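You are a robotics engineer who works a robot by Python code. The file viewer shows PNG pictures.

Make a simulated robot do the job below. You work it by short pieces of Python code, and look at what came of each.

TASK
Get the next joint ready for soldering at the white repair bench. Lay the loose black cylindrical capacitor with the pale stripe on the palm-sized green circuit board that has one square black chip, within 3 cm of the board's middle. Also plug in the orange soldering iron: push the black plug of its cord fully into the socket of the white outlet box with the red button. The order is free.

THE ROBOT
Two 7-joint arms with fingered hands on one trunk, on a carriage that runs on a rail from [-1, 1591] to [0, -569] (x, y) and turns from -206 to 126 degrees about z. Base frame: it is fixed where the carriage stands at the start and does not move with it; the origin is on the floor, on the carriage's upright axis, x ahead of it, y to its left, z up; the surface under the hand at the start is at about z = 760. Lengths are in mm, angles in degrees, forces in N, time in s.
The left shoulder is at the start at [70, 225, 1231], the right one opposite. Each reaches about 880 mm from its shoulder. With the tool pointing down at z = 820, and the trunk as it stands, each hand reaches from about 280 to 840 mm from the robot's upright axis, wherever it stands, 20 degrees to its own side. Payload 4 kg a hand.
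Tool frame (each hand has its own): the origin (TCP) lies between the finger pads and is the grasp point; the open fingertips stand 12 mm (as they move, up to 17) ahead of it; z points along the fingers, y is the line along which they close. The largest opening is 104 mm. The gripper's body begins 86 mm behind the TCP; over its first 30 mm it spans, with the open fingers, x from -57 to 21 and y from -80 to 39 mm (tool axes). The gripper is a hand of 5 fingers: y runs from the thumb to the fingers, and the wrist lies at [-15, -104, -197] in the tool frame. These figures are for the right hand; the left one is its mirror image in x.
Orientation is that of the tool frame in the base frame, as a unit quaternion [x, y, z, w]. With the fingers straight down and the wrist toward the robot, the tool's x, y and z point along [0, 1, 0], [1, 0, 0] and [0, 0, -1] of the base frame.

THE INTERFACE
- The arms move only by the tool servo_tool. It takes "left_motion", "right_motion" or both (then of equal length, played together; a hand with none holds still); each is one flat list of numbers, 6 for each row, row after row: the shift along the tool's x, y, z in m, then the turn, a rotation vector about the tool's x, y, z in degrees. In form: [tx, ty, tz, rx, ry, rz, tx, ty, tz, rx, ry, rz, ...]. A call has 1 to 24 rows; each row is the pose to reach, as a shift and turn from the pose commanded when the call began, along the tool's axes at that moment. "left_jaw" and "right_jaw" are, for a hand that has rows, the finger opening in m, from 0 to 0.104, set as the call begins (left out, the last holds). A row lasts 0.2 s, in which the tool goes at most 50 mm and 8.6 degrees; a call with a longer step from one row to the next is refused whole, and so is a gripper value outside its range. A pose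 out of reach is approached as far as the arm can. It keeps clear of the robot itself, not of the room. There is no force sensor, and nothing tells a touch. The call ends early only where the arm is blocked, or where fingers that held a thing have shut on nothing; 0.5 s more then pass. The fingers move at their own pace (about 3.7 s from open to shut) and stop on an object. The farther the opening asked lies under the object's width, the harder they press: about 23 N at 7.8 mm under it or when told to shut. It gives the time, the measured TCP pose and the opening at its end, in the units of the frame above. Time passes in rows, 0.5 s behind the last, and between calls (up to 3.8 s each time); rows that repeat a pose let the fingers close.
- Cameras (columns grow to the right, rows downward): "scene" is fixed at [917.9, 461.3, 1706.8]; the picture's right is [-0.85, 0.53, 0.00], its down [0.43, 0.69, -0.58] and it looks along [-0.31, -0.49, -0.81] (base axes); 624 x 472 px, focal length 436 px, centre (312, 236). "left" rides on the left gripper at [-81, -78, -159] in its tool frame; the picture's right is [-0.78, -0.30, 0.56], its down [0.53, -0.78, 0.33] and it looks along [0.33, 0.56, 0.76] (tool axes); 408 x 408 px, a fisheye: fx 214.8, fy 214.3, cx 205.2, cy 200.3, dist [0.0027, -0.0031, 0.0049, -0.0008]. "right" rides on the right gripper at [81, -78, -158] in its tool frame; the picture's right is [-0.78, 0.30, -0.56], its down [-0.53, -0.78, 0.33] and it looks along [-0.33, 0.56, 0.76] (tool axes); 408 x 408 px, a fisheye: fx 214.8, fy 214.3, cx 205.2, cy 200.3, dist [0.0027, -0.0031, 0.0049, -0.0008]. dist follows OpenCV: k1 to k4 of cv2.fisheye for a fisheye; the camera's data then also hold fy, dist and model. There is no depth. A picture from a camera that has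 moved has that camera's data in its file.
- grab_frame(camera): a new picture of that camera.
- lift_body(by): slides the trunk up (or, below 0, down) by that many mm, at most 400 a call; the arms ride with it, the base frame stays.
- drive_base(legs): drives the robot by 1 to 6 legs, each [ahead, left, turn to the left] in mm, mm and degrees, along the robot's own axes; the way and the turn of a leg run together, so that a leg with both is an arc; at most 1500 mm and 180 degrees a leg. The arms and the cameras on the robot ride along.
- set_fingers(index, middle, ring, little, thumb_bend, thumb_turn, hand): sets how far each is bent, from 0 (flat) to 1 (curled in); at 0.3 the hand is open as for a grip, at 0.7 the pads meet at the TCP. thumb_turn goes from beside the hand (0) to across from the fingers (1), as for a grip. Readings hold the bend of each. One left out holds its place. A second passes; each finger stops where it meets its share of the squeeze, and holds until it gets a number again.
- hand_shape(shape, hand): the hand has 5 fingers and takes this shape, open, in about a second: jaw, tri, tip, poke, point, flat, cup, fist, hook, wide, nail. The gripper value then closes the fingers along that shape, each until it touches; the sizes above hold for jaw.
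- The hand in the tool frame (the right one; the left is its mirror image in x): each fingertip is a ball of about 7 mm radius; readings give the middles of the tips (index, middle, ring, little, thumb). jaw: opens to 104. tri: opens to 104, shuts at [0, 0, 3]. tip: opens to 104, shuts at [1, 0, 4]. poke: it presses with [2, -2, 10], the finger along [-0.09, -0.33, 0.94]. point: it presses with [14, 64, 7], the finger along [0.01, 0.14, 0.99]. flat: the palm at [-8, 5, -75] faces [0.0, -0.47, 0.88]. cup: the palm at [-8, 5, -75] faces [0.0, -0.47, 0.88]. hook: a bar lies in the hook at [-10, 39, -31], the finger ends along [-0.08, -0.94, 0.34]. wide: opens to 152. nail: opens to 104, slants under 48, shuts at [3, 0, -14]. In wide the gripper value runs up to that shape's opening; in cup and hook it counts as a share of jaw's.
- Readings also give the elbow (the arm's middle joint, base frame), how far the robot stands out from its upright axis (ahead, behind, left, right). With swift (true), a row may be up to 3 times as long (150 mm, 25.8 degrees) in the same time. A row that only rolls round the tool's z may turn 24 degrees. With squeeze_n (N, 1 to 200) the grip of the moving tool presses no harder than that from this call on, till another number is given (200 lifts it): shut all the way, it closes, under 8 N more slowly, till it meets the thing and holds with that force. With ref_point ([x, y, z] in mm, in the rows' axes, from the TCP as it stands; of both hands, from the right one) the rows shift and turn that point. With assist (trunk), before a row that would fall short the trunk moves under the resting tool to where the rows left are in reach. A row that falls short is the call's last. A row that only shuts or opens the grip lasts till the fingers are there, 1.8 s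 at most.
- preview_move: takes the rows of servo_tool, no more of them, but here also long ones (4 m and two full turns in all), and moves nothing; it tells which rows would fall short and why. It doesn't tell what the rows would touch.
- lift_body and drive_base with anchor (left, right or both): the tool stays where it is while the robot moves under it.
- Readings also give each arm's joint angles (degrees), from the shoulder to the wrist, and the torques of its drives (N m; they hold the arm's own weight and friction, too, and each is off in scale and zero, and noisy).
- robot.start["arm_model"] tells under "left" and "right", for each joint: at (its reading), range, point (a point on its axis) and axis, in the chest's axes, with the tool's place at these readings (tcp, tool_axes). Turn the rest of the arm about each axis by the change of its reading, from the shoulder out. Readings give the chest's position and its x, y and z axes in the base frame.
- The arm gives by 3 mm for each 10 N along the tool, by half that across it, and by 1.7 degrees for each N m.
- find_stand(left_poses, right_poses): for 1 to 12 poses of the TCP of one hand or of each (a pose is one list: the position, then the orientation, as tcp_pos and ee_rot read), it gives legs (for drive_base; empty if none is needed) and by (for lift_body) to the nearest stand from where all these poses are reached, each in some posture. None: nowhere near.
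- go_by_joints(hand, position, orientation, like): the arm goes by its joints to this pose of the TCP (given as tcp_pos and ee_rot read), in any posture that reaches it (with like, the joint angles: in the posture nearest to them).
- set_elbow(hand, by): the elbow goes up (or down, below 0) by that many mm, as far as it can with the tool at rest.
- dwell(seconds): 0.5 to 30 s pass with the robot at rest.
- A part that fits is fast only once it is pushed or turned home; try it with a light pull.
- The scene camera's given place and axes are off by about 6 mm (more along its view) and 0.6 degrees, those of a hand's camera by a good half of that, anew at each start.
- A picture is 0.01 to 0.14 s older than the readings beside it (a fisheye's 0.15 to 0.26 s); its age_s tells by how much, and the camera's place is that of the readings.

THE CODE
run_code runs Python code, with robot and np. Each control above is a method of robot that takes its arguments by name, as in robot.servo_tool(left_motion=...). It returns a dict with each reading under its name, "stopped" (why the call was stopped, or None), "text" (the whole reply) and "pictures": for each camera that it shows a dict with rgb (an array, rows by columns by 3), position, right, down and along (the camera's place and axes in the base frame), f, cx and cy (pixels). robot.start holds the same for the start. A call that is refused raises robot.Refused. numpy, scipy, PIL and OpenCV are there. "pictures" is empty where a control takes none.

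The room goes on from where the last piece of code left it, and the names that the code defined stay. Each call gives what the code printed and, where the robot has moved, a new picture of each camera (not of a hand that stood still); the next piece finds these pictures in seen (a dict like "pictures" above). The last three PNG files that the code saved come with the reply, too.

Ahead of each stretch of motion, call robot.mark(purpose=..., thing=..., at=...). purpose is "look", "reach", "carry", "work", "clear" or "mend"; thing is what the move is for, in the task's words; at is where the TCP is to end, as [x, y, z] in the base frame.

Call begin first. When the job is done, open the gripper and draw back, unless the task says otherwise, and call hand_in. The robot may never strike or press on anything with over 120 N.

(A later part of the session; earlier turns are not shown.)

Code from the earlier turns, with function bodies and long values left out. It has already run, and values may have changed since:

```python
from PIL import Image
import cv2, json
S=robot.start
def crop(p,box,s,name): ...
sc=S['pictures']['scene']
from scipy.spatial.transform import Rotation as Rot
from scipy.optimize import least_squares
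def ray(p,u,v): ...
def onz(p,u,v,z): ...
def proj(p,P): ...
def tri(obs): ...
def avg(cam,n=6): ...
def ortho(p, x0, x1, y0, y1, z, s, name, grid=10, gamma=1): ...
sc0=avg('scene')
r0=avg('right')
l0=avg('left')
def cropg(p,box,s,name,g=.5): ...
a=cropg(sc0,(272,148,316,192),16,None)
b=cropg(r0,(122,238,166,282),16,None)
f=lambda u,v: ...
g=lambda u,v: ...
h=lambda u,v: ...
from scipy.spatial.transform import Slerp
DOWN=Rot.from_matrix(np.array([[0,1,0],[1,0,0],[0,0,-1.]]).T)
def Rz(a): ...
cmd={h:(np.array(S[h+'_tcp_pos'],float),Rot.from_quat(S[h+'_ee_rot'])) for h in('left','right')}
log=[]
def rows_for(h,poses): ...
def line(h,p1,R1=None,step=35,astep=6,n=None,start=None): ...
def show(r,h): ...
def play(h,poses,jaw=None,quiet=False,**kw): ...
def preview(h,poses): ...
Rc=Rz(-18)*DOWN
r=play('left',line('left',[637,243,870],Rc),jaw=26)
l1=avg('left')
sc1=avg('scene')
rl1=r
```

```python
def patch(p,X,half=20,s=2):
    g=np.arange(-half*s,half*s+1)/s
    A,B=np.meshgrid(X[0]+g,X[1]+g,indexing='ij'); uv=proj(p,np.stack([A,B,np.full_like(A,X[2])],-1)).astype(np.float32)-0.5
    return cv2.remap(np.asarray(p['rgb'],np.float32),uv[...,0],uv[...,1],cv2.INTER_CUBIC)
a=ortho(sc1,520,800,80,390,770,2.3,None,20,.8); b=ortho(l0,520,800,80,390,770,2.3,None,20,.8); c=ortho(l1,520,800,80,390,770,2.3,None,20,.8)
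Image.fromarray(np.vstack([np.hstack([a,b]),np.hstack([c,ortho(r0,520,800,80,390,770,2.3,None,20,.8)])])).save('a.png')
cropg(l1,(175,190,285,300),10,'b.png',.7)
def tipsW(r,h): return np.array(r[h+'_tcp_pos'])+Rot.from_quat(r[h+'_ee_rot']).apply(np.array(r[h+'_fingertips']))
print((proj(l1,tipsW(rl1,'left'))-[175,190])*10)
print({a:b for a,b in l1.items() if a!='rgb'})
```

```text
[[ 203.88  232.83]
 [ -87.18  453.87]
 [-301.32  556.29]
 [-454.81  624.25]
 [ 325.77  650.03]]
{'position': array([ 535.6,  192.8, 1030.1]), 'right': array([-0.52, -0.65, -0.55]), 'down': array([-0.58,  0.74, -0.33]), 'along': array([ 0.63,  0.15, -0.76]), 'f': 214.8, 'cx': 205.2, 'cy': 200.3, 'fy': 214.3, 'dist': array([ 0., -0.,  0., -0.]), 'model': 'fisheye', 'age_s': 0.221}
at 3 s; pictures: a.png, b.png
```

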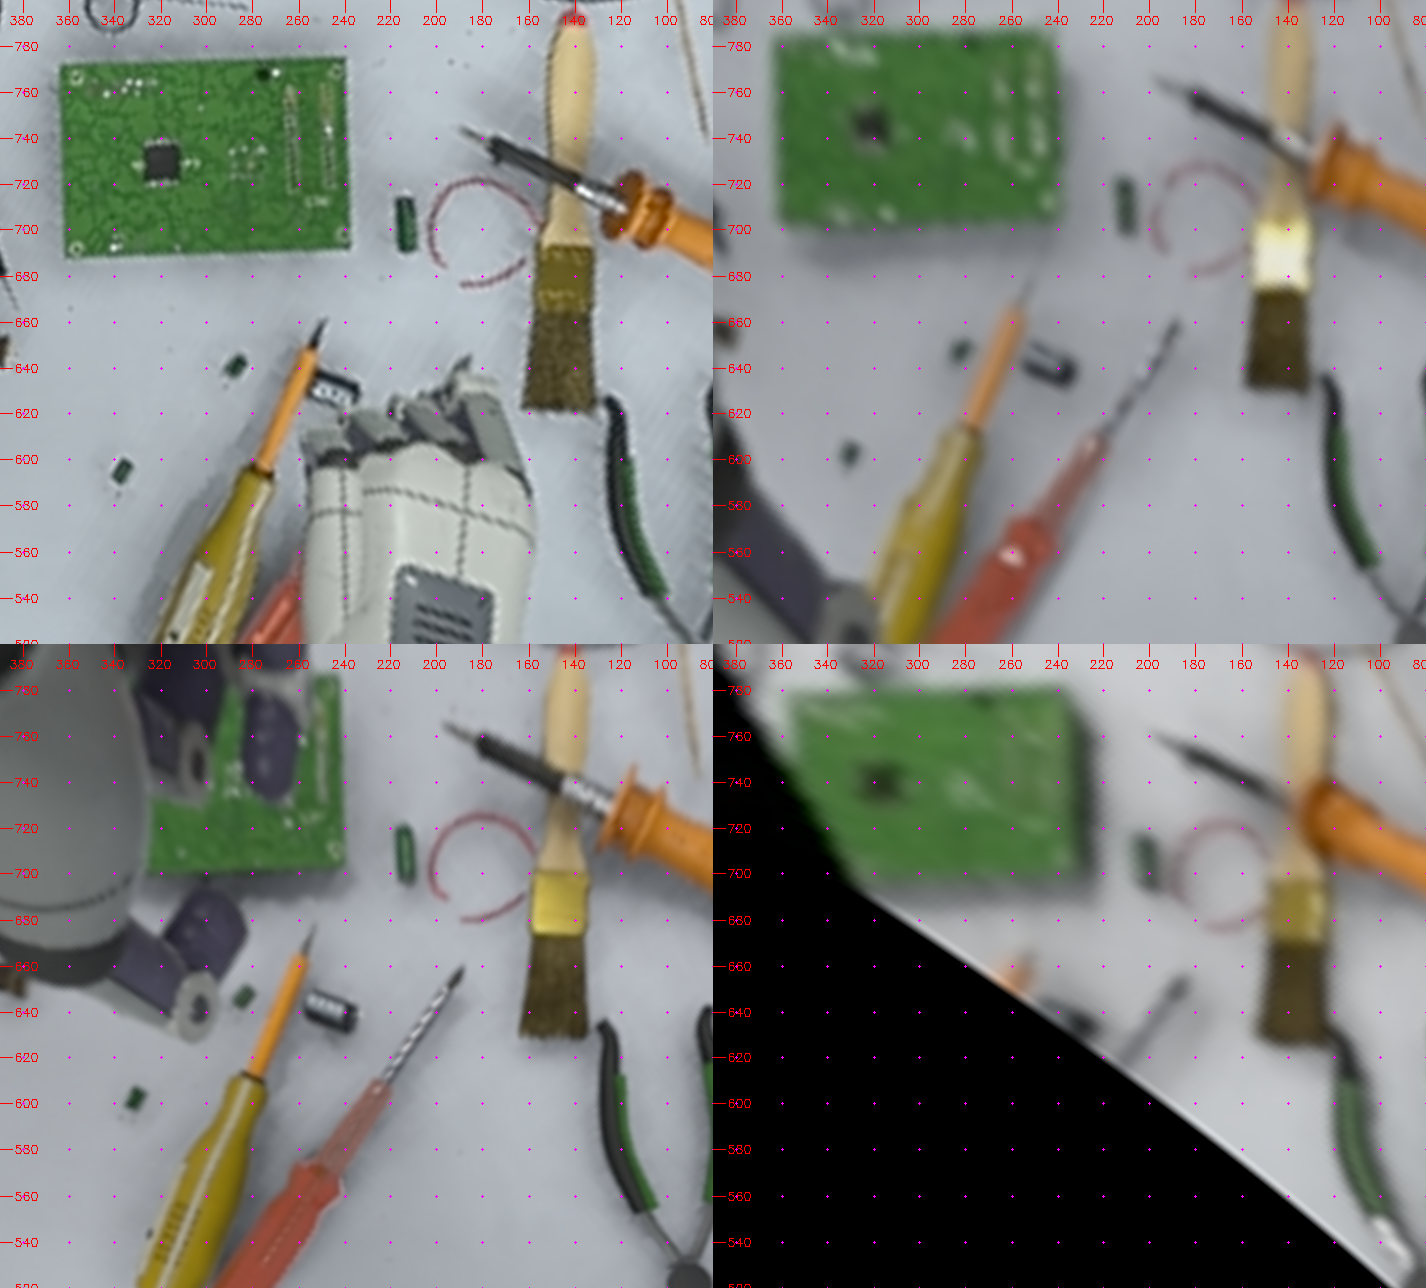

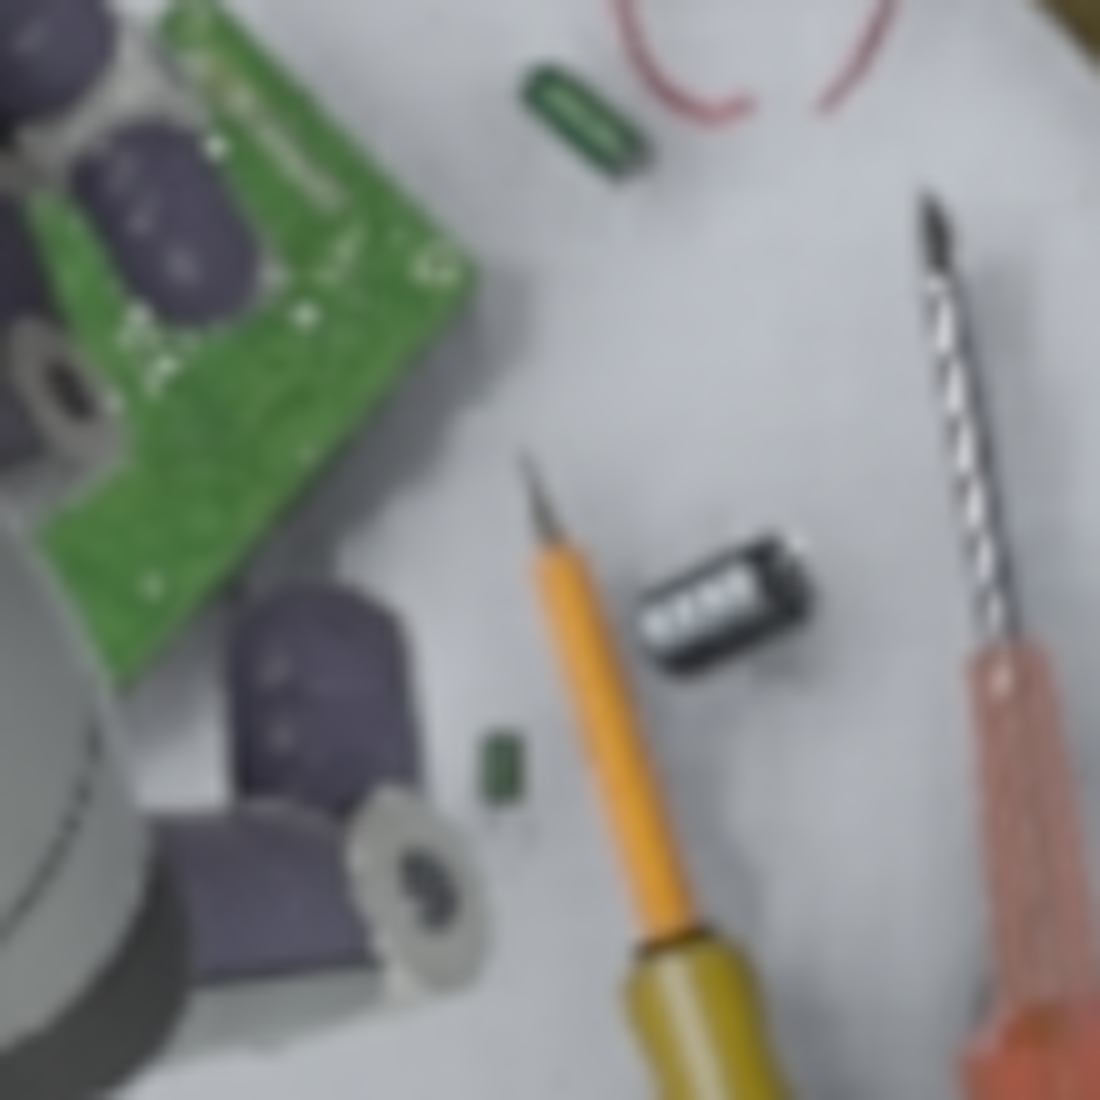

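```python
def blob(p,uv,rad):
    g=np.asarray(p['rgb'],np.float32).mean(2); u,v=uv
    V,U=np.mgrid[0:g.shape[0],0:g.shape[1]]+0.5
    for _ in range(6):
        d=np.hypot(U-u,V-v); bg=np.median(g[(d>rad)&(d<rad+1.5)]); m=d<=rad
        w=np.clip(bg-g,0,None)*m; w=np.clip(w-0.25*w.max(),0,None); u=(w*U).sum()/w.sum(); v=(w*V).sum()/w.sum()
    return np.array([u,v])
views={'sc':('scene',sc0),'l0':('left',l0),'l1':('left',l1),'r0':('right',r0)}
def o(v,x,y,rad=None,z=770):
    p=views[v][1]; uv=proj(p,[x,y,z]); return (v,blob(p,uv,rad) if rad else uv)
F={}
F['gA']=[o('sc',640.5,287,4),o('l0',647,282,3),o('l1',646,283.5,5)]
F['gB']=[o('sc',595,337,4),o('l0',602,330,4),o('l1',602,331,6)]
F['gC']=[o('sc',702,213.5,6.5),o('l0',710,210,5.5),o('l1',708,214,9),o('r0',705,201)]
F['chip']=[o('sc',729,320),o('l0',744,321,4),o('r0',740,318)]
F['cap']=[o('sc',631.5,245),o('l0',641.5,244),o('l1',640,246.5)]
F['bc']=[o('sc',691.5,237.5),o('l0',703,238.5),o('l1',702,239.5)]
F['redtip']=[o('sc',644.5,186),o('l0',661,188),o('l1',659.5,189.5),o('r0',655,183)]
F['yneck']=[o('sc',595.5,275.5),o('l0',613,279),o('l1',612,280)]
f=lambda u,v:np.array((130+u/6,110+v/6)); g=lambda u,v:np.array((90+u/6,130+v/6)); h=lambda u,v:np.array((320+u/8,v/8))
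F['s1']=[('sc',blob(sc0,f(913,545),2)),('r0',blob(r0,g(236,516),2.5))]
F['s2']=[('sc',blob(sc0,f(932,564),2)),('r0',blob(r0,g(205,498),2.5))]
F['corner']=[('sc',f(882,100)),('r0',g(695,1125))]
F['box1']=[('sc',f(226,470)),('r0',g(805,112)),('l0',h(345,350))]
F['box2']=[('sc',f(322,422)),('r0',g(775,182)),('l0',h(442,405))]
F['tray1']=[('sc',f(531,543)),('r0',g(574,338)),('l0',h(545,726))]
F['tray2']=[('sc',f(643,480)),('r0',g(528,456)),('l0',h(682,828))]
F['wool']=[('sc',f(630,562)),('r0',g(480,347)),('l0',h(551,818))]
CAL={c:np.zeros(6) for c in('scene','left','right')}
def corr(p,c):
    c=CAL[c] if isinstance(c,str) else c
    M=np.stack([p['right'],p['down'],p['along']],1); M2=M@Rot.from_rotvec(c[3:6],degrees=True).as_matrix()
    q=dict(p); q['position']=np.array(p['position'])+M@c[:3]; q['right'],q['down'],q['along']=M2.T; return q
FIX=[('l1',tipsW(rl1,'left')[0],np.array([175+19.3,190+24.5]),1.0),('l1',tipsW(rl1,'left')[4],np.array([175+32.0,190+66.5]),1.0)]
VC={}
def bundle(verbose=True):
    names=list(F); vn=list(views); cams=['scene','left','right']
    X0=np.array([tri([(views[v][1],*uv) for v,uv in F[n]])[0] for n in names])
    def unpack(x):
        C=dict(zip(cams,x[:18].reshape(3,6))); D=dict(zip(vn,x[18:18+6*len(vn)].reshape(-1,6))); X=x[18+6*len(vn):].reshape(-1,3)
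        return C,D,X,{v:corr(views[v][1],C[views[v][0]]+D[v]) for v in vn}
    def res(x):
        C,D,X,P=unpack(x); r=[]
        for n,Xi in zip(names,X):
            for v,uv in F[n]: r+=list((proj(P[v],Xi)-uv)/0.35)
        for v,Xi,uv,s in FIX: r+=list((proj(P[v],Xi)-uv)/s)
        r+=list(C['scene']/[4,4,7,.4,.4,.4])+list(C['left']/[2,2,3,.25,.25,.25])+list(C['right']/[2,2,3,.25,.25,.25])
        for v in vn: r+=list(D[v]/[.5,.5,.5,.1,.1,.1])
        return np.array(r)
    s=least_squares(res,np.r_[np.zeros(18+6*len(vn)),X0.ravel()],loss='soft_l1',f_scale=2)
    C,D,X,P=unpack(s.x); CAL.update(C); VC.update(P)
    if verbose:
        print(C)
        for n,Xi in zip(names,X): print(n,Xi,[(v,np.round(proj(P[v],Xi)-uv,1).tolist()) for v,uv in F[n]])
    return dict(zip(names,X))
PT=bundle()
```

```text
{'scene': array([-2.78,  4.01, -1.09, -0.28, -0.31,  0.44]), 'left': array([ 1.11, -1.07,  0.52, -0.15, -0.09,  0.11]), 'right': array([ 0.81, -1.06, -1.68,  0.09,  0.05,  0.07])}
gA [651.94 287.81 756.65] [('sc', [0.1, 0.0]), ('l0', [0.1, -0.1]), ('l1', [-0.0, 0.0])]
gB [606.1  337.89 755.74] [('sc', [-0.0, -0.0]), ('l0', [0.1, 0.1]), ('l1', [-0.1, -0.0])]
gC [714.4  213.05 759.94] [('sc', [0.1, 0.0]), ('l0', [0.1, -0.0]), ('l1', [-0.2, -0.1]), ('r0', [-0.1, 0.2])]
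chip [743.9  321.91 769.74] [('sc', [-0.2, -0.1]), ('l0', [-0.3, 0.4]), ('r0', [0.1, 0.1])]
cap [643.66 247.12 762.09] [('sc', [0.4, 0.1]), ('l0', [0.0, 0.1]), ('l1', [0.0, -0.3])]
bc [704.84 239.63 765.65] [('sc', [0.2, 0.0]), ('l0', [0.1, -0.3]), ('l1', [-0.0, 0.1])]
redtip [659.75 188.77 769.09] [('sc', [-0.4, 0.0]), ('l0', [0.1, 0.2]), ('l1', [0.2, 0.1]), ('r0', [-0.1, -0.5])]
yneck [611.71 278.81 771.49] [('sc', [-0.2, -0.0]), ('l0', [-0.0, -0.1]), ('l1', [0.0, 0.1])]
s1 [ 580.51 -255.71  759.86] [('sc', [0.1, 0.0]), ('r0', [0.1, -0.0])]
s2 [ 579.22 -241.17  760.36] [('sc', [0.0, 0.0]), ('r0', [0.0, -0.0])]
corner [ 437.66 -541.71  755.07] [('sc', [-0.1, -0.1]), ('r0', [-0.2, 0.0])]
box1 [ 846.68 -370.5   866.66] [('sc', [-0.2, -0.3]), ('r0', [-0.4, -0.0]), ('l0', [0.1, 0.0])]
box2 [ 801.2  -372.51  864.32] [('sc', [0.3, 0.8]), ('r0', [0.5, -0.2]), ('l0', [0.4, -0.1])]
tray1 [ 734.33 -345.84  771.11] [('sc', [-0.2, -0.3]), ('r0', [-0.3, 0.2]), ('l0', [-0.3, 0.0])]
tray2 [ 671.55 -351.86  768.64] [('sc', [0.5, 0.3]), ('r0', [0.4, 0.1]), ('l0', [-0.2, -0.1])]
wool [ 701.06 -308.72  773.4 ] [('sc', [-0.2, -0.3]), ('r0', [-0.0, -0.0]), ('l0', [-0.1, 0.3])]
at 3 s; pictures: none, as the robot has not moved
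```

```python
Rc=Rz(-20)*DOWN
r=play('left',line('left',[645,246,790],Rc))
l2=avg('left'); rl2=r
q=corr(l2,'left')
a=ortho(q,600,700,200,300,762,7,None,10,.7); b=ortho(VC['l1'],600,700,200,300,762,7,None,10,.7)
Image.fromarray(np.hstack([a,b])).save('a.png')
print(tipsW(r,'left'))
cropg(l2,(165,190,275,300),9,'b.png',.7)
```

```text
stopped None
clock 4.6
left_tcp_pos [644.3, 248.1, 793.8]
left_ee_rot [0.817, 0.576, -0.002, 0.001]
left_gripper_width 25.2
left_bend [0.71, 0.93, 0.95, 0.96, 0.5, 1.0]
left_fingertips [[-3.4, 20.5, -14.4], [8.7, -4.1, -47.2], [24.9, -6.7, -55.4], [37.0, -8.2, -61.4], [-1.9, -20.6, -14.9]]
left_joint angles [60.9, 44.5, -85.8, 76.2, -121.9, 34.2, -155.7]
left_joint torques [19.45, 5.41, 7.27, 1.28, -0.3, -0.55, 0.1]
left_elbow [296.5, 451.3, 1108.8]
chest position [-0.5, 0.5, 1230.9]
cmd [645. 246. 790.] [0.8192, 0.5736, 0.0, 0.0]
[[662.5  238.07 808.2 ]
 [643.46 257.86 840.96]
 [646.47 274.02 849.09]
 [649.14 285.95 855.04]
 [624.29 253.29 808.72]]
at 5 s; pictures: scene, left, a.png, b.png
```

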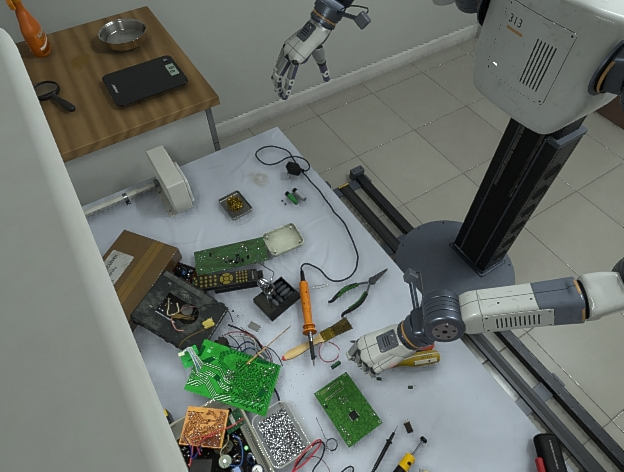

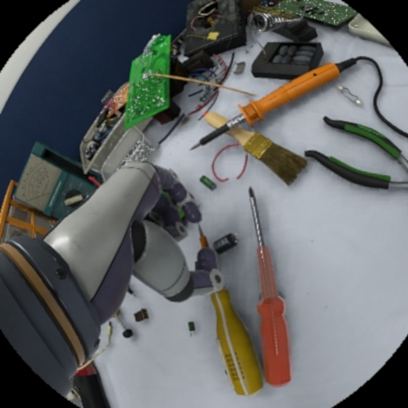

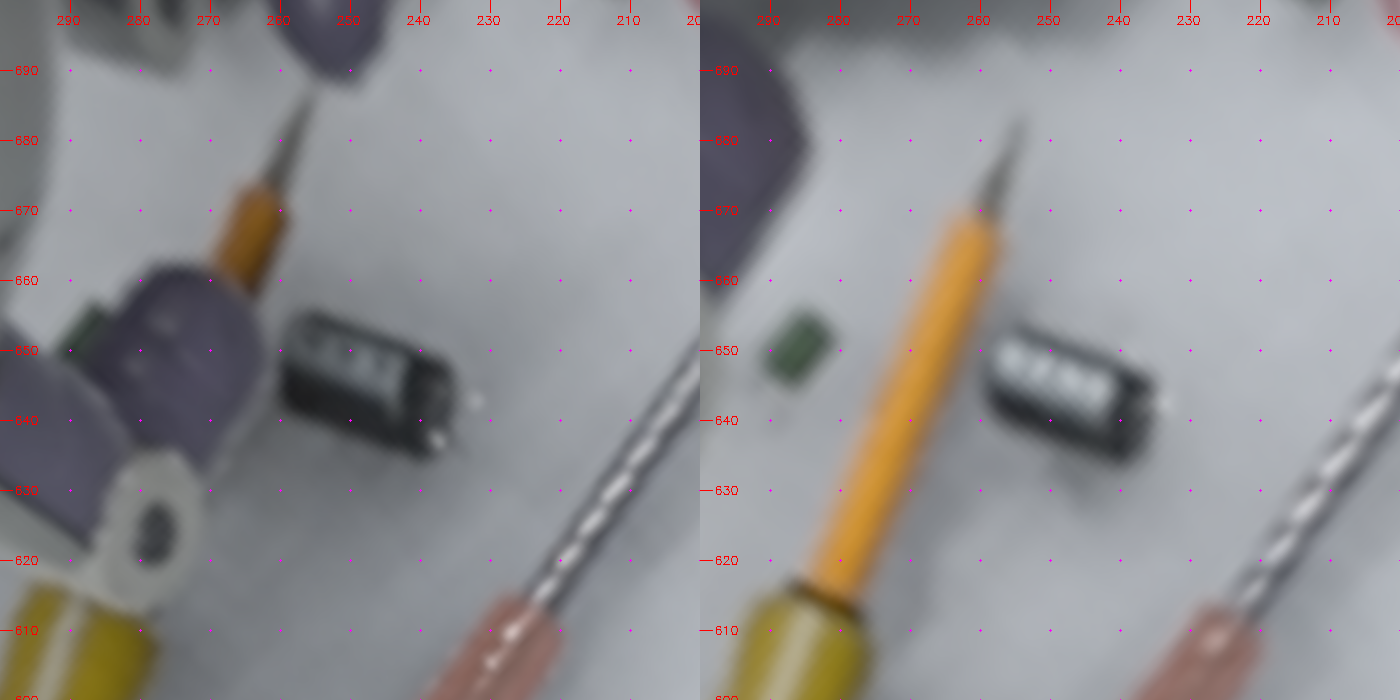

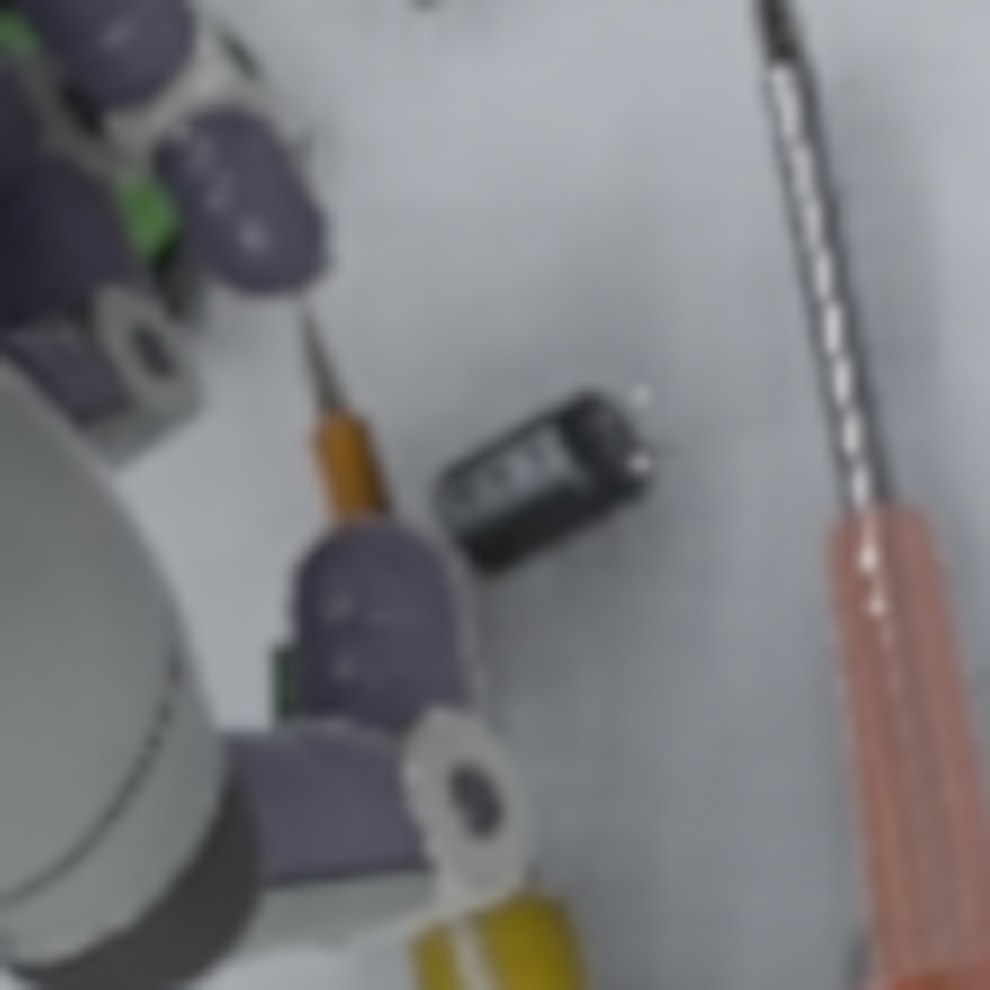

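```python
g_=robot.grab_frame(camera='left'); print(g_['text']); print(r['text'])
print(l2['position'], r['pictures'].get('left',{}).get('position'))
views['l2']=('left',l2)
def addobs(v,n,rad):
    q=corr(views[v][1],views[v][0]); F[n].append((v,blob(q,proj(q,PT[n]),rad)))
addobs('l2','gB',7); addobs('l2','gC',12)
F['cap'].append(('l2',np.array([165+540/9,190+482/9])))
F['redtip'].append(('l2',np.array([250.2,187.0])))
PT=bundle()
```

```text
taken
clock: 4.6
left_tcp_pos: [644.3, 248.1, 793.8]
left_ee_rot: [0.817, 0.576, -0.002, 0.001]
left_gripper_width: 25.2
left_shape: nail
left_bend: [0.71, 0.93, 0.95, 0.96, 0.5, 1.0]
left_fingertips: [[-3.4, 20.5, -14.4], [8.7, -4.1, -47.2], [24.9, -6.7, -55.4], [37.0, -8.2, -61.4], [-1.9, -20.6, -14.9]]
left_joint angles: [60.9, 44.5, -85.8, 76.2, -121.9, 34.2, -155.7]
left_joint torques: [19.45, 5.41, 7.27, 1.28, -0.3, -0.55, 0.1]
left_elbow: [296.5, 451.3, 1108.8]
right_tcp_pos: [475.0, -294.6, 1071.9]
right_ee_rot: [0.707, 0.707, -0.001, 0.0]
right_gripper_width: 103.8
right_shape: jaw
right_bend: [0.3, 0.3, 0.3, 0.3, 0.3, 0.97]
right_fingertips: [[6.4, 58.0, 2.7], [-11.7, 58.7, 3.8], [-27.6, 59.6, 0.1], [-43.8, 56.9, -18.2], [0.6, -59.4, 1.9]]
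right_joint angles: [53.1, 71.8, -40.4, 130.3, -118.5, 84.5, -129.5]
right_joint torques: [8.36, 6.26, 7.07, -0.19, -0.58, -0.48, -0.04]
right_elbow: [174.2, -542.7, 1172.3]
left joints allow a turn about the tool's z of: [0.0, -130.0]
trunk travel left (down, up): [-726.0, 214.0]
robot x, y, heading: [-0.6, 0.5, 0.2]
stands out: [704.0, 228.0, 1811.0, 789.0]
chest position: [-0.5, 0.5, 1230.9]
chest axes: [[1.0, 0.0, 0.0001], [0.0, 1.0, 0.0], [-0.0001, 0.0, 1.0]]
[543.2 199.9 953.8] None
{'scene': array([-2.1 ,  2.63,  5.83, -0.23, -0.25,  0.3 ]), 'left': array([ 1.33, -0.74,  0.5 , -0.1 , -0.13,  0.11]), 'right': array([ 0.27, -1.98, -2.03,  0.18, -0.08,  0.08])}
gA [649.55 285.71 762.65] [('sc', [-0.0, -0.0]), ('l0', [0.1, -0.1]), ('l1', [-0.0, 0.1])]
gB [604.21 335.17 762.68] [('sc', [-0.1, -0.1]), ('l0', [-0.1, 0.0]), ('l1', [-0.5, 0.5]), ('l2', [0.3, -0.3])]
gC [711.26 212.29 765.55] [('sc', [0.2, 0.1]), ('l0', [0.1, 0.1]), ('l1', [-0.2, -0.2]), ('r0', [-0.2, 0.2]), ('l2', [0.1, -0.1])]
chip [740.41 319.72 775.63] [('sc', [-0.2, -0.1]), ('l0', [-0.4, 0.4]), ('r0', [0.2, 0.1])]
cap [641.33 245.67 768.11] [('sc', [0.4, 0.2]), ('l0', [-0.0, 0.1]), ('l1', [0.1, -0.3]), ('l2', [-0.0, -0.0])]
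bc [701.73 238.37 771.17] [('sc', [0.3, 0.1]), ('l0', [0.2, -0.2]), ('l1', [-0.0, -0.0])]
redtip [657.19 187.78 775.04] [('sc', [-0.3, -0.0]), ('l0', [0.1, 0.2]), ('l1', [0.5, -0.4]), ('r0', [-0.0, -0.6]), ('l2', [-0.2, 0.5])]
yneck [609.91 276.76 777.57] [('sc', [-0.3, -0.0]), ('l0', [-0.1, -0.2]), ('l1', [0.0, 0.2])]
s1 [ 579.19 -252.68  764.67] [('sc', [0.1, 0.0]), ('r0', [0.1, -0.0])]
s2 [ 577.89 -238.29  765.17] [('sc', [0.0, 0.0]), ('r0', [0.0, -0.0])]
corner [ 438.17 -535.51  760.33] [('sc', [-0.1, -0.1]), ('r0', [-0.1, 0.0])]
box1 [ 843.19 -366.21  869.81] [('sc', [-0.3, -0.3]), ('r0', [-0.5, -0.0]), ('l0', [0.0, 0.1])]
box2 [ 798.11 -368.29  867.53] [('sc', [0.2, 0.7]), ('r0', [0.5, -0.2]), ('l0', [0.4, -0.1])]
tray1 [ 731.71 -341.69  775.38] [('sc', [-0.2, -0.3]), ('r0', [-0.3, 0.2]), ('l0', [-0.3, -0.0])]
tray2 [ 669.53 -347.74  772.91] [('sc', [0.5, 0.3]), ('r0', [0.4, 0.1]), ('l0', [-0.1, -0.2])]
wool [ 698.74 -304.98  777.69] [('sc', [-0.2, -0.2]), ('r0', [-0.1, -0.0]), ('l0', [-0.1, 0.2])]
at 5 s; pictures: none, as the robot has not moved
```

```python
r=play('left',line('left',[642.3,244.5,750.5],Rc,n=4))
l3=avg('left'); print(tipsW(r,'left'))
cropg(l3,(155,180,265,290),9,'b.png',.6)
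print((proj(corr(l3,'left'),PT['cap'])-[155,180])*9)
```

```text
stopped None
clock 5.9
left_tcp_pos [641.9, 245.9, 753.2]
left_ee_rot [0.817, 0.576, -0.002, 0.001]
left_gripper_width 25.6
left_bend [0.71, 0.93, 0.95, 0.96, 0.5, 1.0]
left_fingertips [[-2.2, 20.3, -13.8], [8.7, -4.1, -47.2], [24.9, -6.7, -55.4], [37.0, -8.2, -61.4], [-1.9, -20.6, -14.9]]
left_joint angles [57.6, 41.6, -86.5, 71.1, -123.4, 29.9, -155.8]
left_joint torques [17.85, 5.58, 6.03, 0.98, -0.27, -0.37, 0.1]
left_elbow [298.1, 435.2, 1087.4]
chest position [-0.7, 0.5, 1231.0]
cmd [642.3 244.5 750.5] [0.8192, 0.5736, 0.0, 0.0]
[[660.31 237.06 767.  ]
 [641.06 255.66 800.36]
 [644.07 271.82 808.49]
 [646.74 283.75 814.44]
 [621.89 251.09 768.12]]
[386.72 510.3 ]
at 6 s; pictures: scene, left, b.png
```

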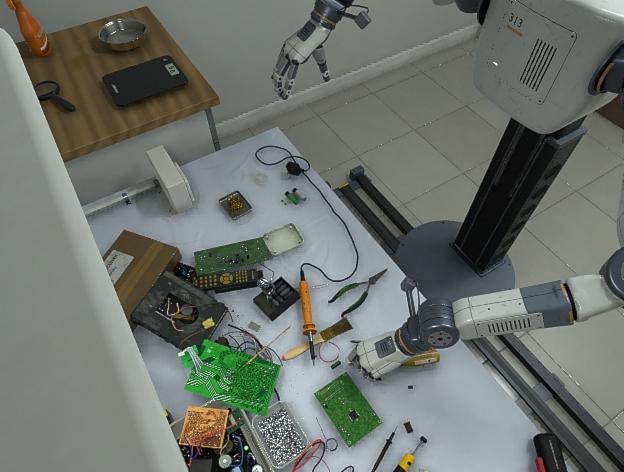

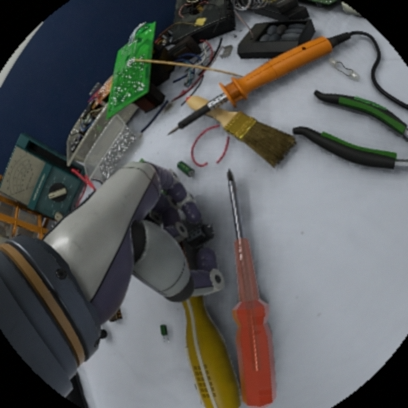

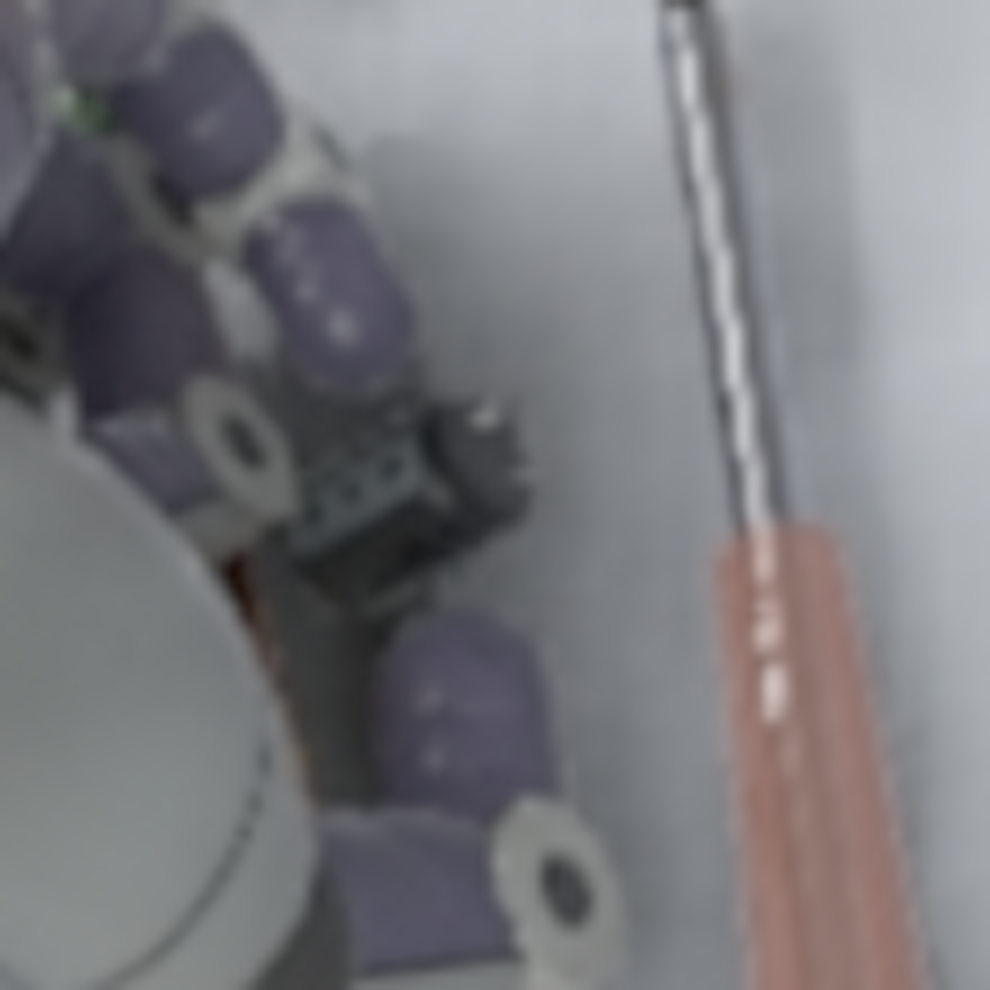

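```python
r=play('left',[(np.array([642.3,244.5,749.7]),Rc)],jaw=0,squeeze_n=5)
l4=avg('left'); print(tipsW(r,'left')); show(robot.grab_frame(camera='left'),'left')
cropg(l4,(155,180,265,290),9,'b.png',.6)
for yaw in(-20,-5,10):
    preview('left',[([642,244,800],Rc),([742,297,800],Rz(yaw)*DOWN),([742,297,763],Rz(yaw)*DOWN)])
```

```text
stopped None
clock 7.5
left_tcp_pos [641.3, 246.9, 752.5]
left_ee_rot [0.817, 0.576, -0.002, 0.002]
left_gripper_width 10.7
left_bend [0.74, 0.96, 0.98, 0.99, 0.5, 1.0]
left_fingertips [[-4.2, 12.3, -14.4], [8.9, -4.3, -52.0], [25.1, -7.2, -60.4], [35.9, -8.7, -65.5], [-3.3, -13.9, -15.1]]
left_joint angles [57.5, 41.7, -86.5, 71.2, -123.5, 29.8, -155.8]
left_joint torques [17.04, 5.88, 5.36, 0.93, -0.25, -0.28, 0.11]
left_elbow [297.6, 433.7, 1091.0]
chest position [-0.9, 0.2, 1230.9]
cmd [642.3 244.5 749.7] [0.8192, 0.5736, 0.0, 0.0]
[[651.49 238.89 766.94]
 [640.29 257.02 804.45]
 [643.01 273.3  812.75]
 [645.23 284.   817.79]
 [627.11 248.55 767.6 ]]
stopped None
clock None
left_tcp_pos None
left_ee_rot None
left_gripper_width None
left_bend None
left_fingertips None
left_joint angles None
left_joint torques None
left_elbow None
chest position None
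left hand would fall short: row 2, 3 (row 2: joint 7 at its end (1 is at the shoulder); short by 51.0 mm and 0.0 degrees; another posture of the arm reaches the last pose; with assist the robot looks for a place from which the rows are in reach)
left fingertips at the last pose, as now bent (base frame): [[750.0, 292.0, 778.0], [740.0, 309.0, 816.0], [743.0, 325.0, 824.0], [746.0, 336.0, 829.0], [727.0, 301.0, 779.0]]
every row is in reach
left fingertips at the last pose, as now bent (base frame): [[752.0, 294.0, 778.0], [738.0, 308.0, 816.0], [736.0, 325.0, 824.0], [736.0, 336.0, 829.0], [727.0, 297.0, 779.0]]
every row is in reach
left fingertips at the last pose, as now bent (base frame): [[753.0, 297.0, 778.0], [736.0, 307.0, 816.0], [730.0, 322.0, 824.0], [727.0, 333.0, 829.0], [728.0, 294.0, 779.0]]
at 7 s; pictures: scene, left, b.png
```

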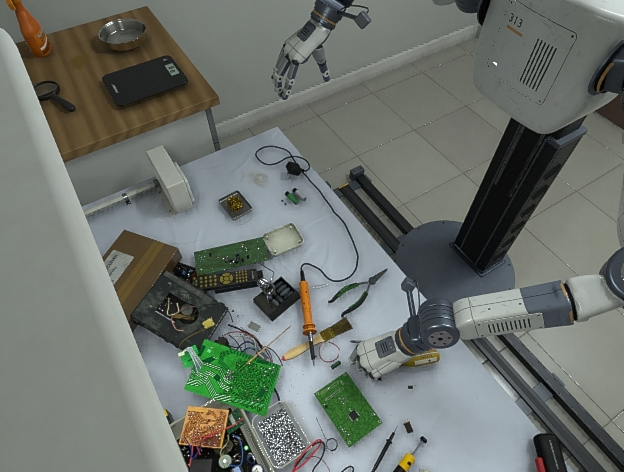

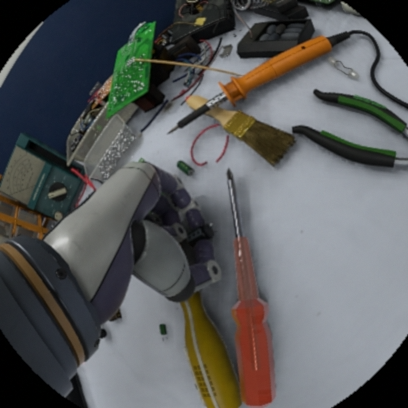

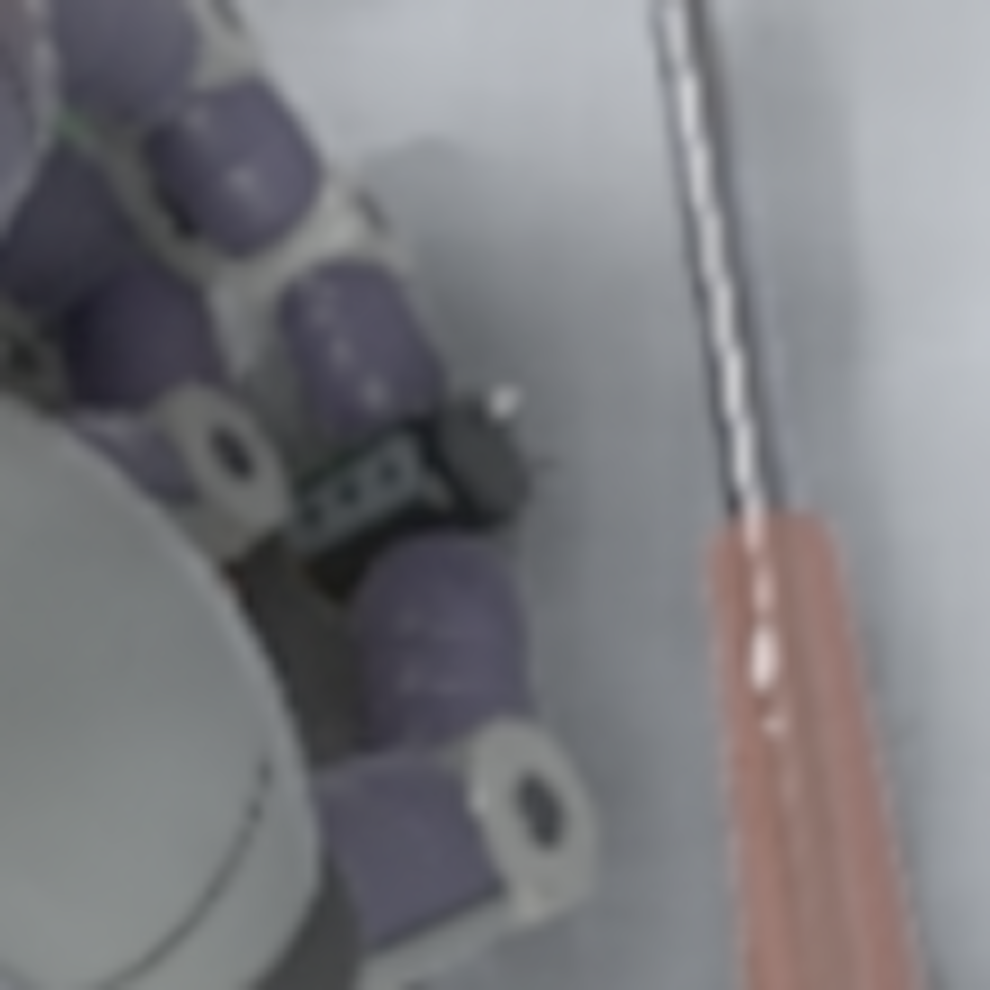

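```python
f=lambda u,v:(280+u/6,300+v/6)
cs=np.array([onz(VC['sc'],*f(*s_),772) for s_ in [(397,430),(205,560),(415,885),(617,737)]]); print(cs,cs.mean(0))
robot.mark(purpose='carry',thing='black capacitor with the pale stripe',at=[742,299,765])
P=[(np.array([642.3,244.5,z]),Rc) for z in(757,765,773,781,792)]
Rb=Rz(0)*DOWN
P+=[(np.array([648,248,805.]),Rz(-19)*DOWN),(np.array([666,258,813.]),Rz(-15)*DOWN),(np.array([690,271,815.]),Rz(-10)*DOWN),(np.array([714,284,812.]),Rz(-5)*DOWN),(np.array([733,294,806.]),Rz(-2)*DOWN),(np.array([742,298,798.]),Rb)]
r=play('left',P)
l5=avg('left'); sc5=avg('scene'); print(tipsW(r,'left'))
cropg(l5,(140,140,320,320),6,'b.png',.6)
a=ortho(corr(l5,'left'),680,810,220,380,772,4.5,None,10,.7); b=ortho(VC['sc'],680,810,220,380,772,4.5,None,10,.7)
c=ortho(VC['l0'],680,810,220,380,772,4.5,None,10,.7); d=ortho(VC['l1'],680,810,220,380,772,4.5,None,10,.7)
Image.fromarray(np.vstack([np.hstack([a,b]),np.hstack([c,d])])).save('a.png')
```

```text
[[702.35 237.96 772.  ]
 [784.34 239.86 772.  ]
 [781.43 362.86 772.  ]
 [698.68 361.61 772.  ]] [741.7  300.57 772.  ]
stopped None
clock 10.2
left_tcp_pos [741.3, 299.2, 798.0]
left_ee_rot [0.707, 0.707, 0.001, 0.0]
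left_gripper_width 10.0
left_bend [0.74, 1.0, 1.0, 1.0, 0.5, 1.0]
left_fingertips [[-4.2, 12.3, -14.4], [8.4, -2.7, -57.5], [25.2, -5.3, -63.9], [36.8, -7.1, -69.1], [-2.7, -14.4, -15.3]]
left_joint angles [64.5, 31.2, -82.5, 47.6, -119.9, 36.5, -152.0]
left_joint torques [22.92, 4.35, 4.88, 0.6, -0.31, -0.57, 0.12]
left_elbow [341.7, 382.8, 1103.9]
chest position [-0.5, 0.5, 1230.9]
cmd [742. 298. 798.] [0.7071, 0.7071, 0.0, 0.0]
[[753.58 294.98 812.41]
 [738.52 307.52 855.51]
 [735.91 324.31 861.93]
 [734.1  335.9  867.14]
 [726.88 296.48 813.28]]
at 10 s; pictures: scene, left, b.png, a.png
```

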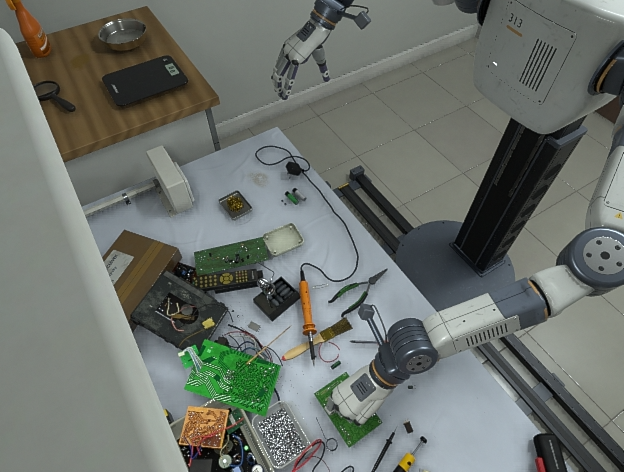

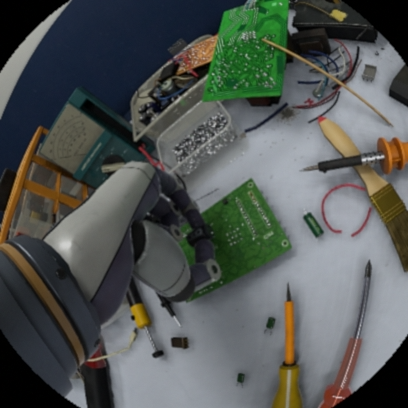

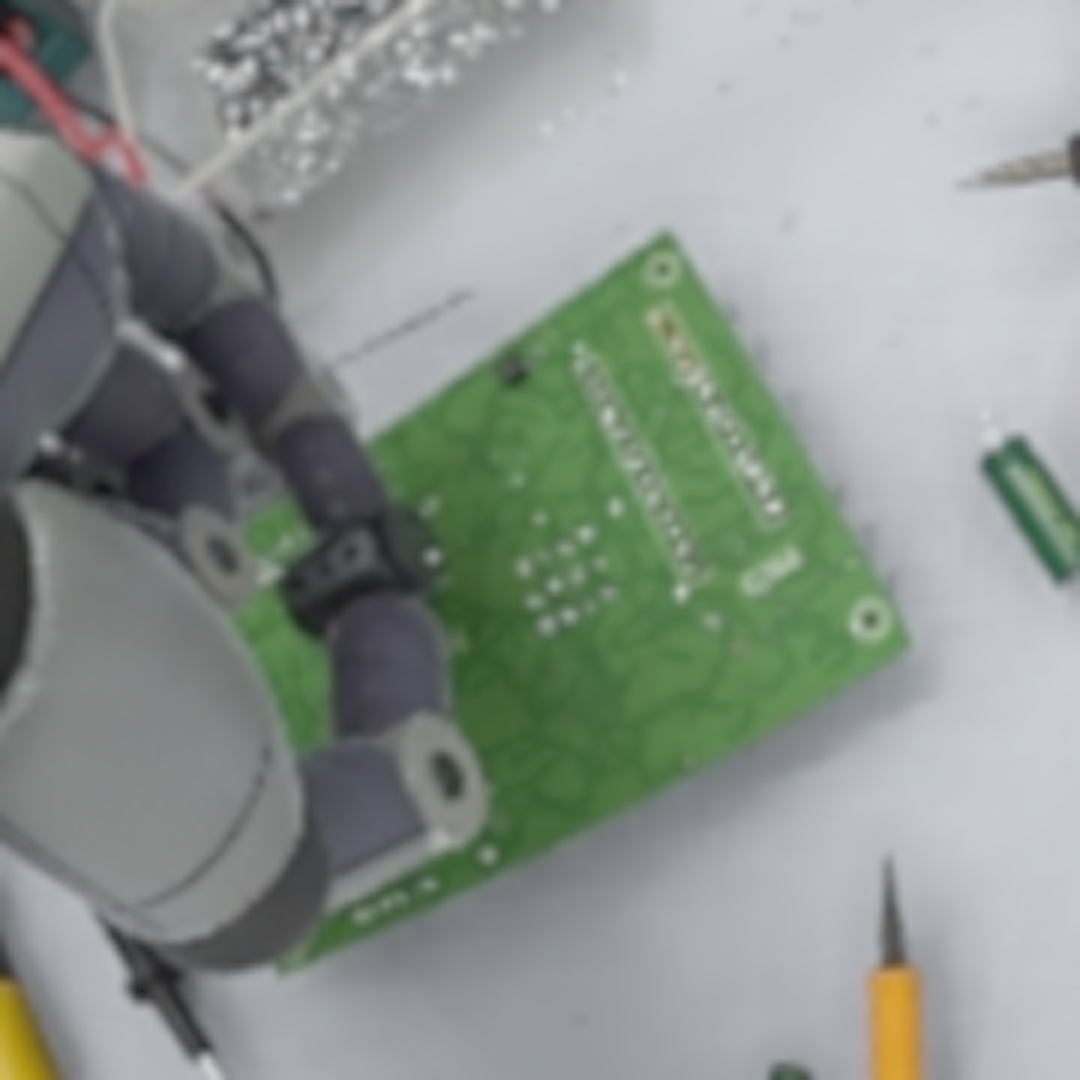

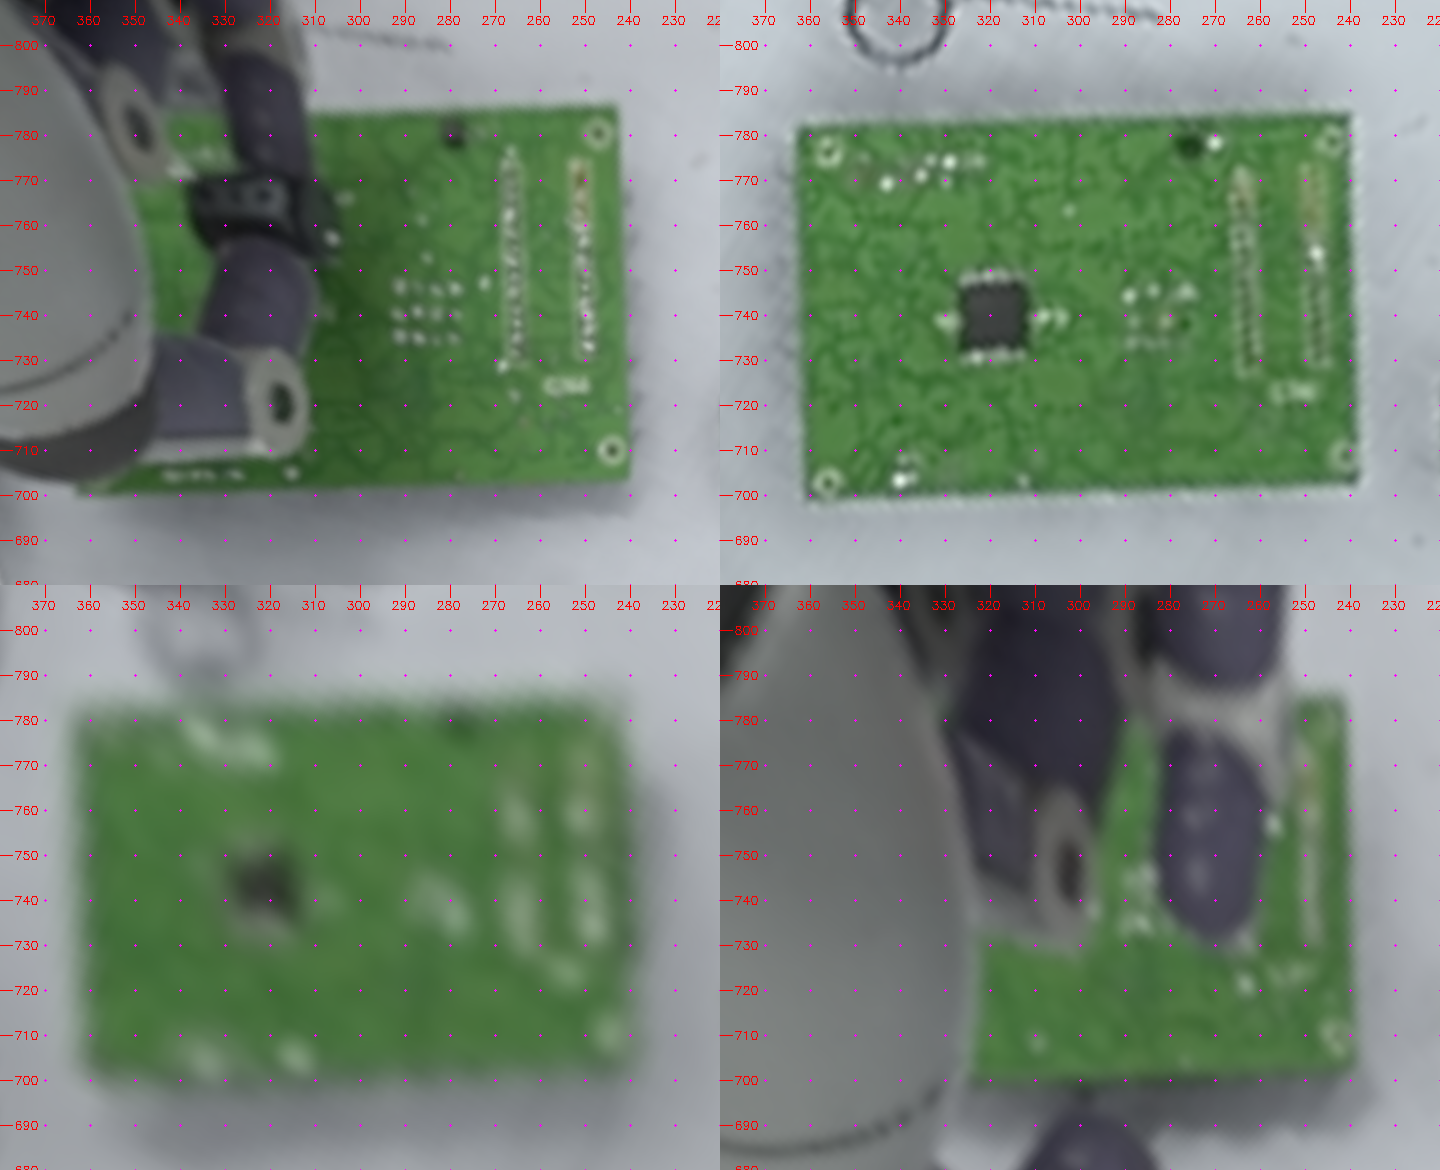

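```python
r=play('left',[(np.array([743,298.5,z]),Rb) for z in(789,778,770,766,764.5)])
l6=avg('left'); print(tipsW(r,'left'))
cropg(l6,(155,180,265,290),9,'b.png',.6)
a=ortho(corr(l6,'left'),680,810,220,380,773,4.5,None,10,.7); b=ortho(corr(l5,'left'),680,810,220,380,773,4.5,None,10,.7)
Image.fromarray(np.hstack([a,b])).save('a.png')
```

```text
stopped None
clock 11.5
left_tcp_pos [743.2, 301.3, 764.8]
left_ee_rot [0.707, 0.707, 0.002, -0.001]
left_gripper_width 10.1
left_bend [0.74, 1.0, 1.0, 1.0, 0.5, 1.0]
left_fingertips [[-4.2, 12.3, -14.4], [8.4, -2.7, -57.5], [25.2, -5.3, -63.9], [36.8, -7.1, -69.1], [-1.4, -13.7, -16.3]]
left_joint angles [62.1, 27.4, -82.3, 39.9, -117.3, 32.2, -156.5]
left_joint torques [22.66, 3.61, 4.51, 0.88, -0.18, -0.63, 0.07]
left_elbow [345.1, 361.0, 1088.1]
chest position [-0.5, 0.5, 1230.9]
cmd [743.  298.5 764.5] [0.7071, 0.7071, 0.0, 0.0]
[[755.48 297.04 779.2 ]
 [740.42 309.46 822.33]
 [737.81 326.23 828.8 ]
 [736.   337.81 834.05]
 [729.48 299.83 781.07]]
at 12 s; pictures: scene, left, b.png, a.png
```

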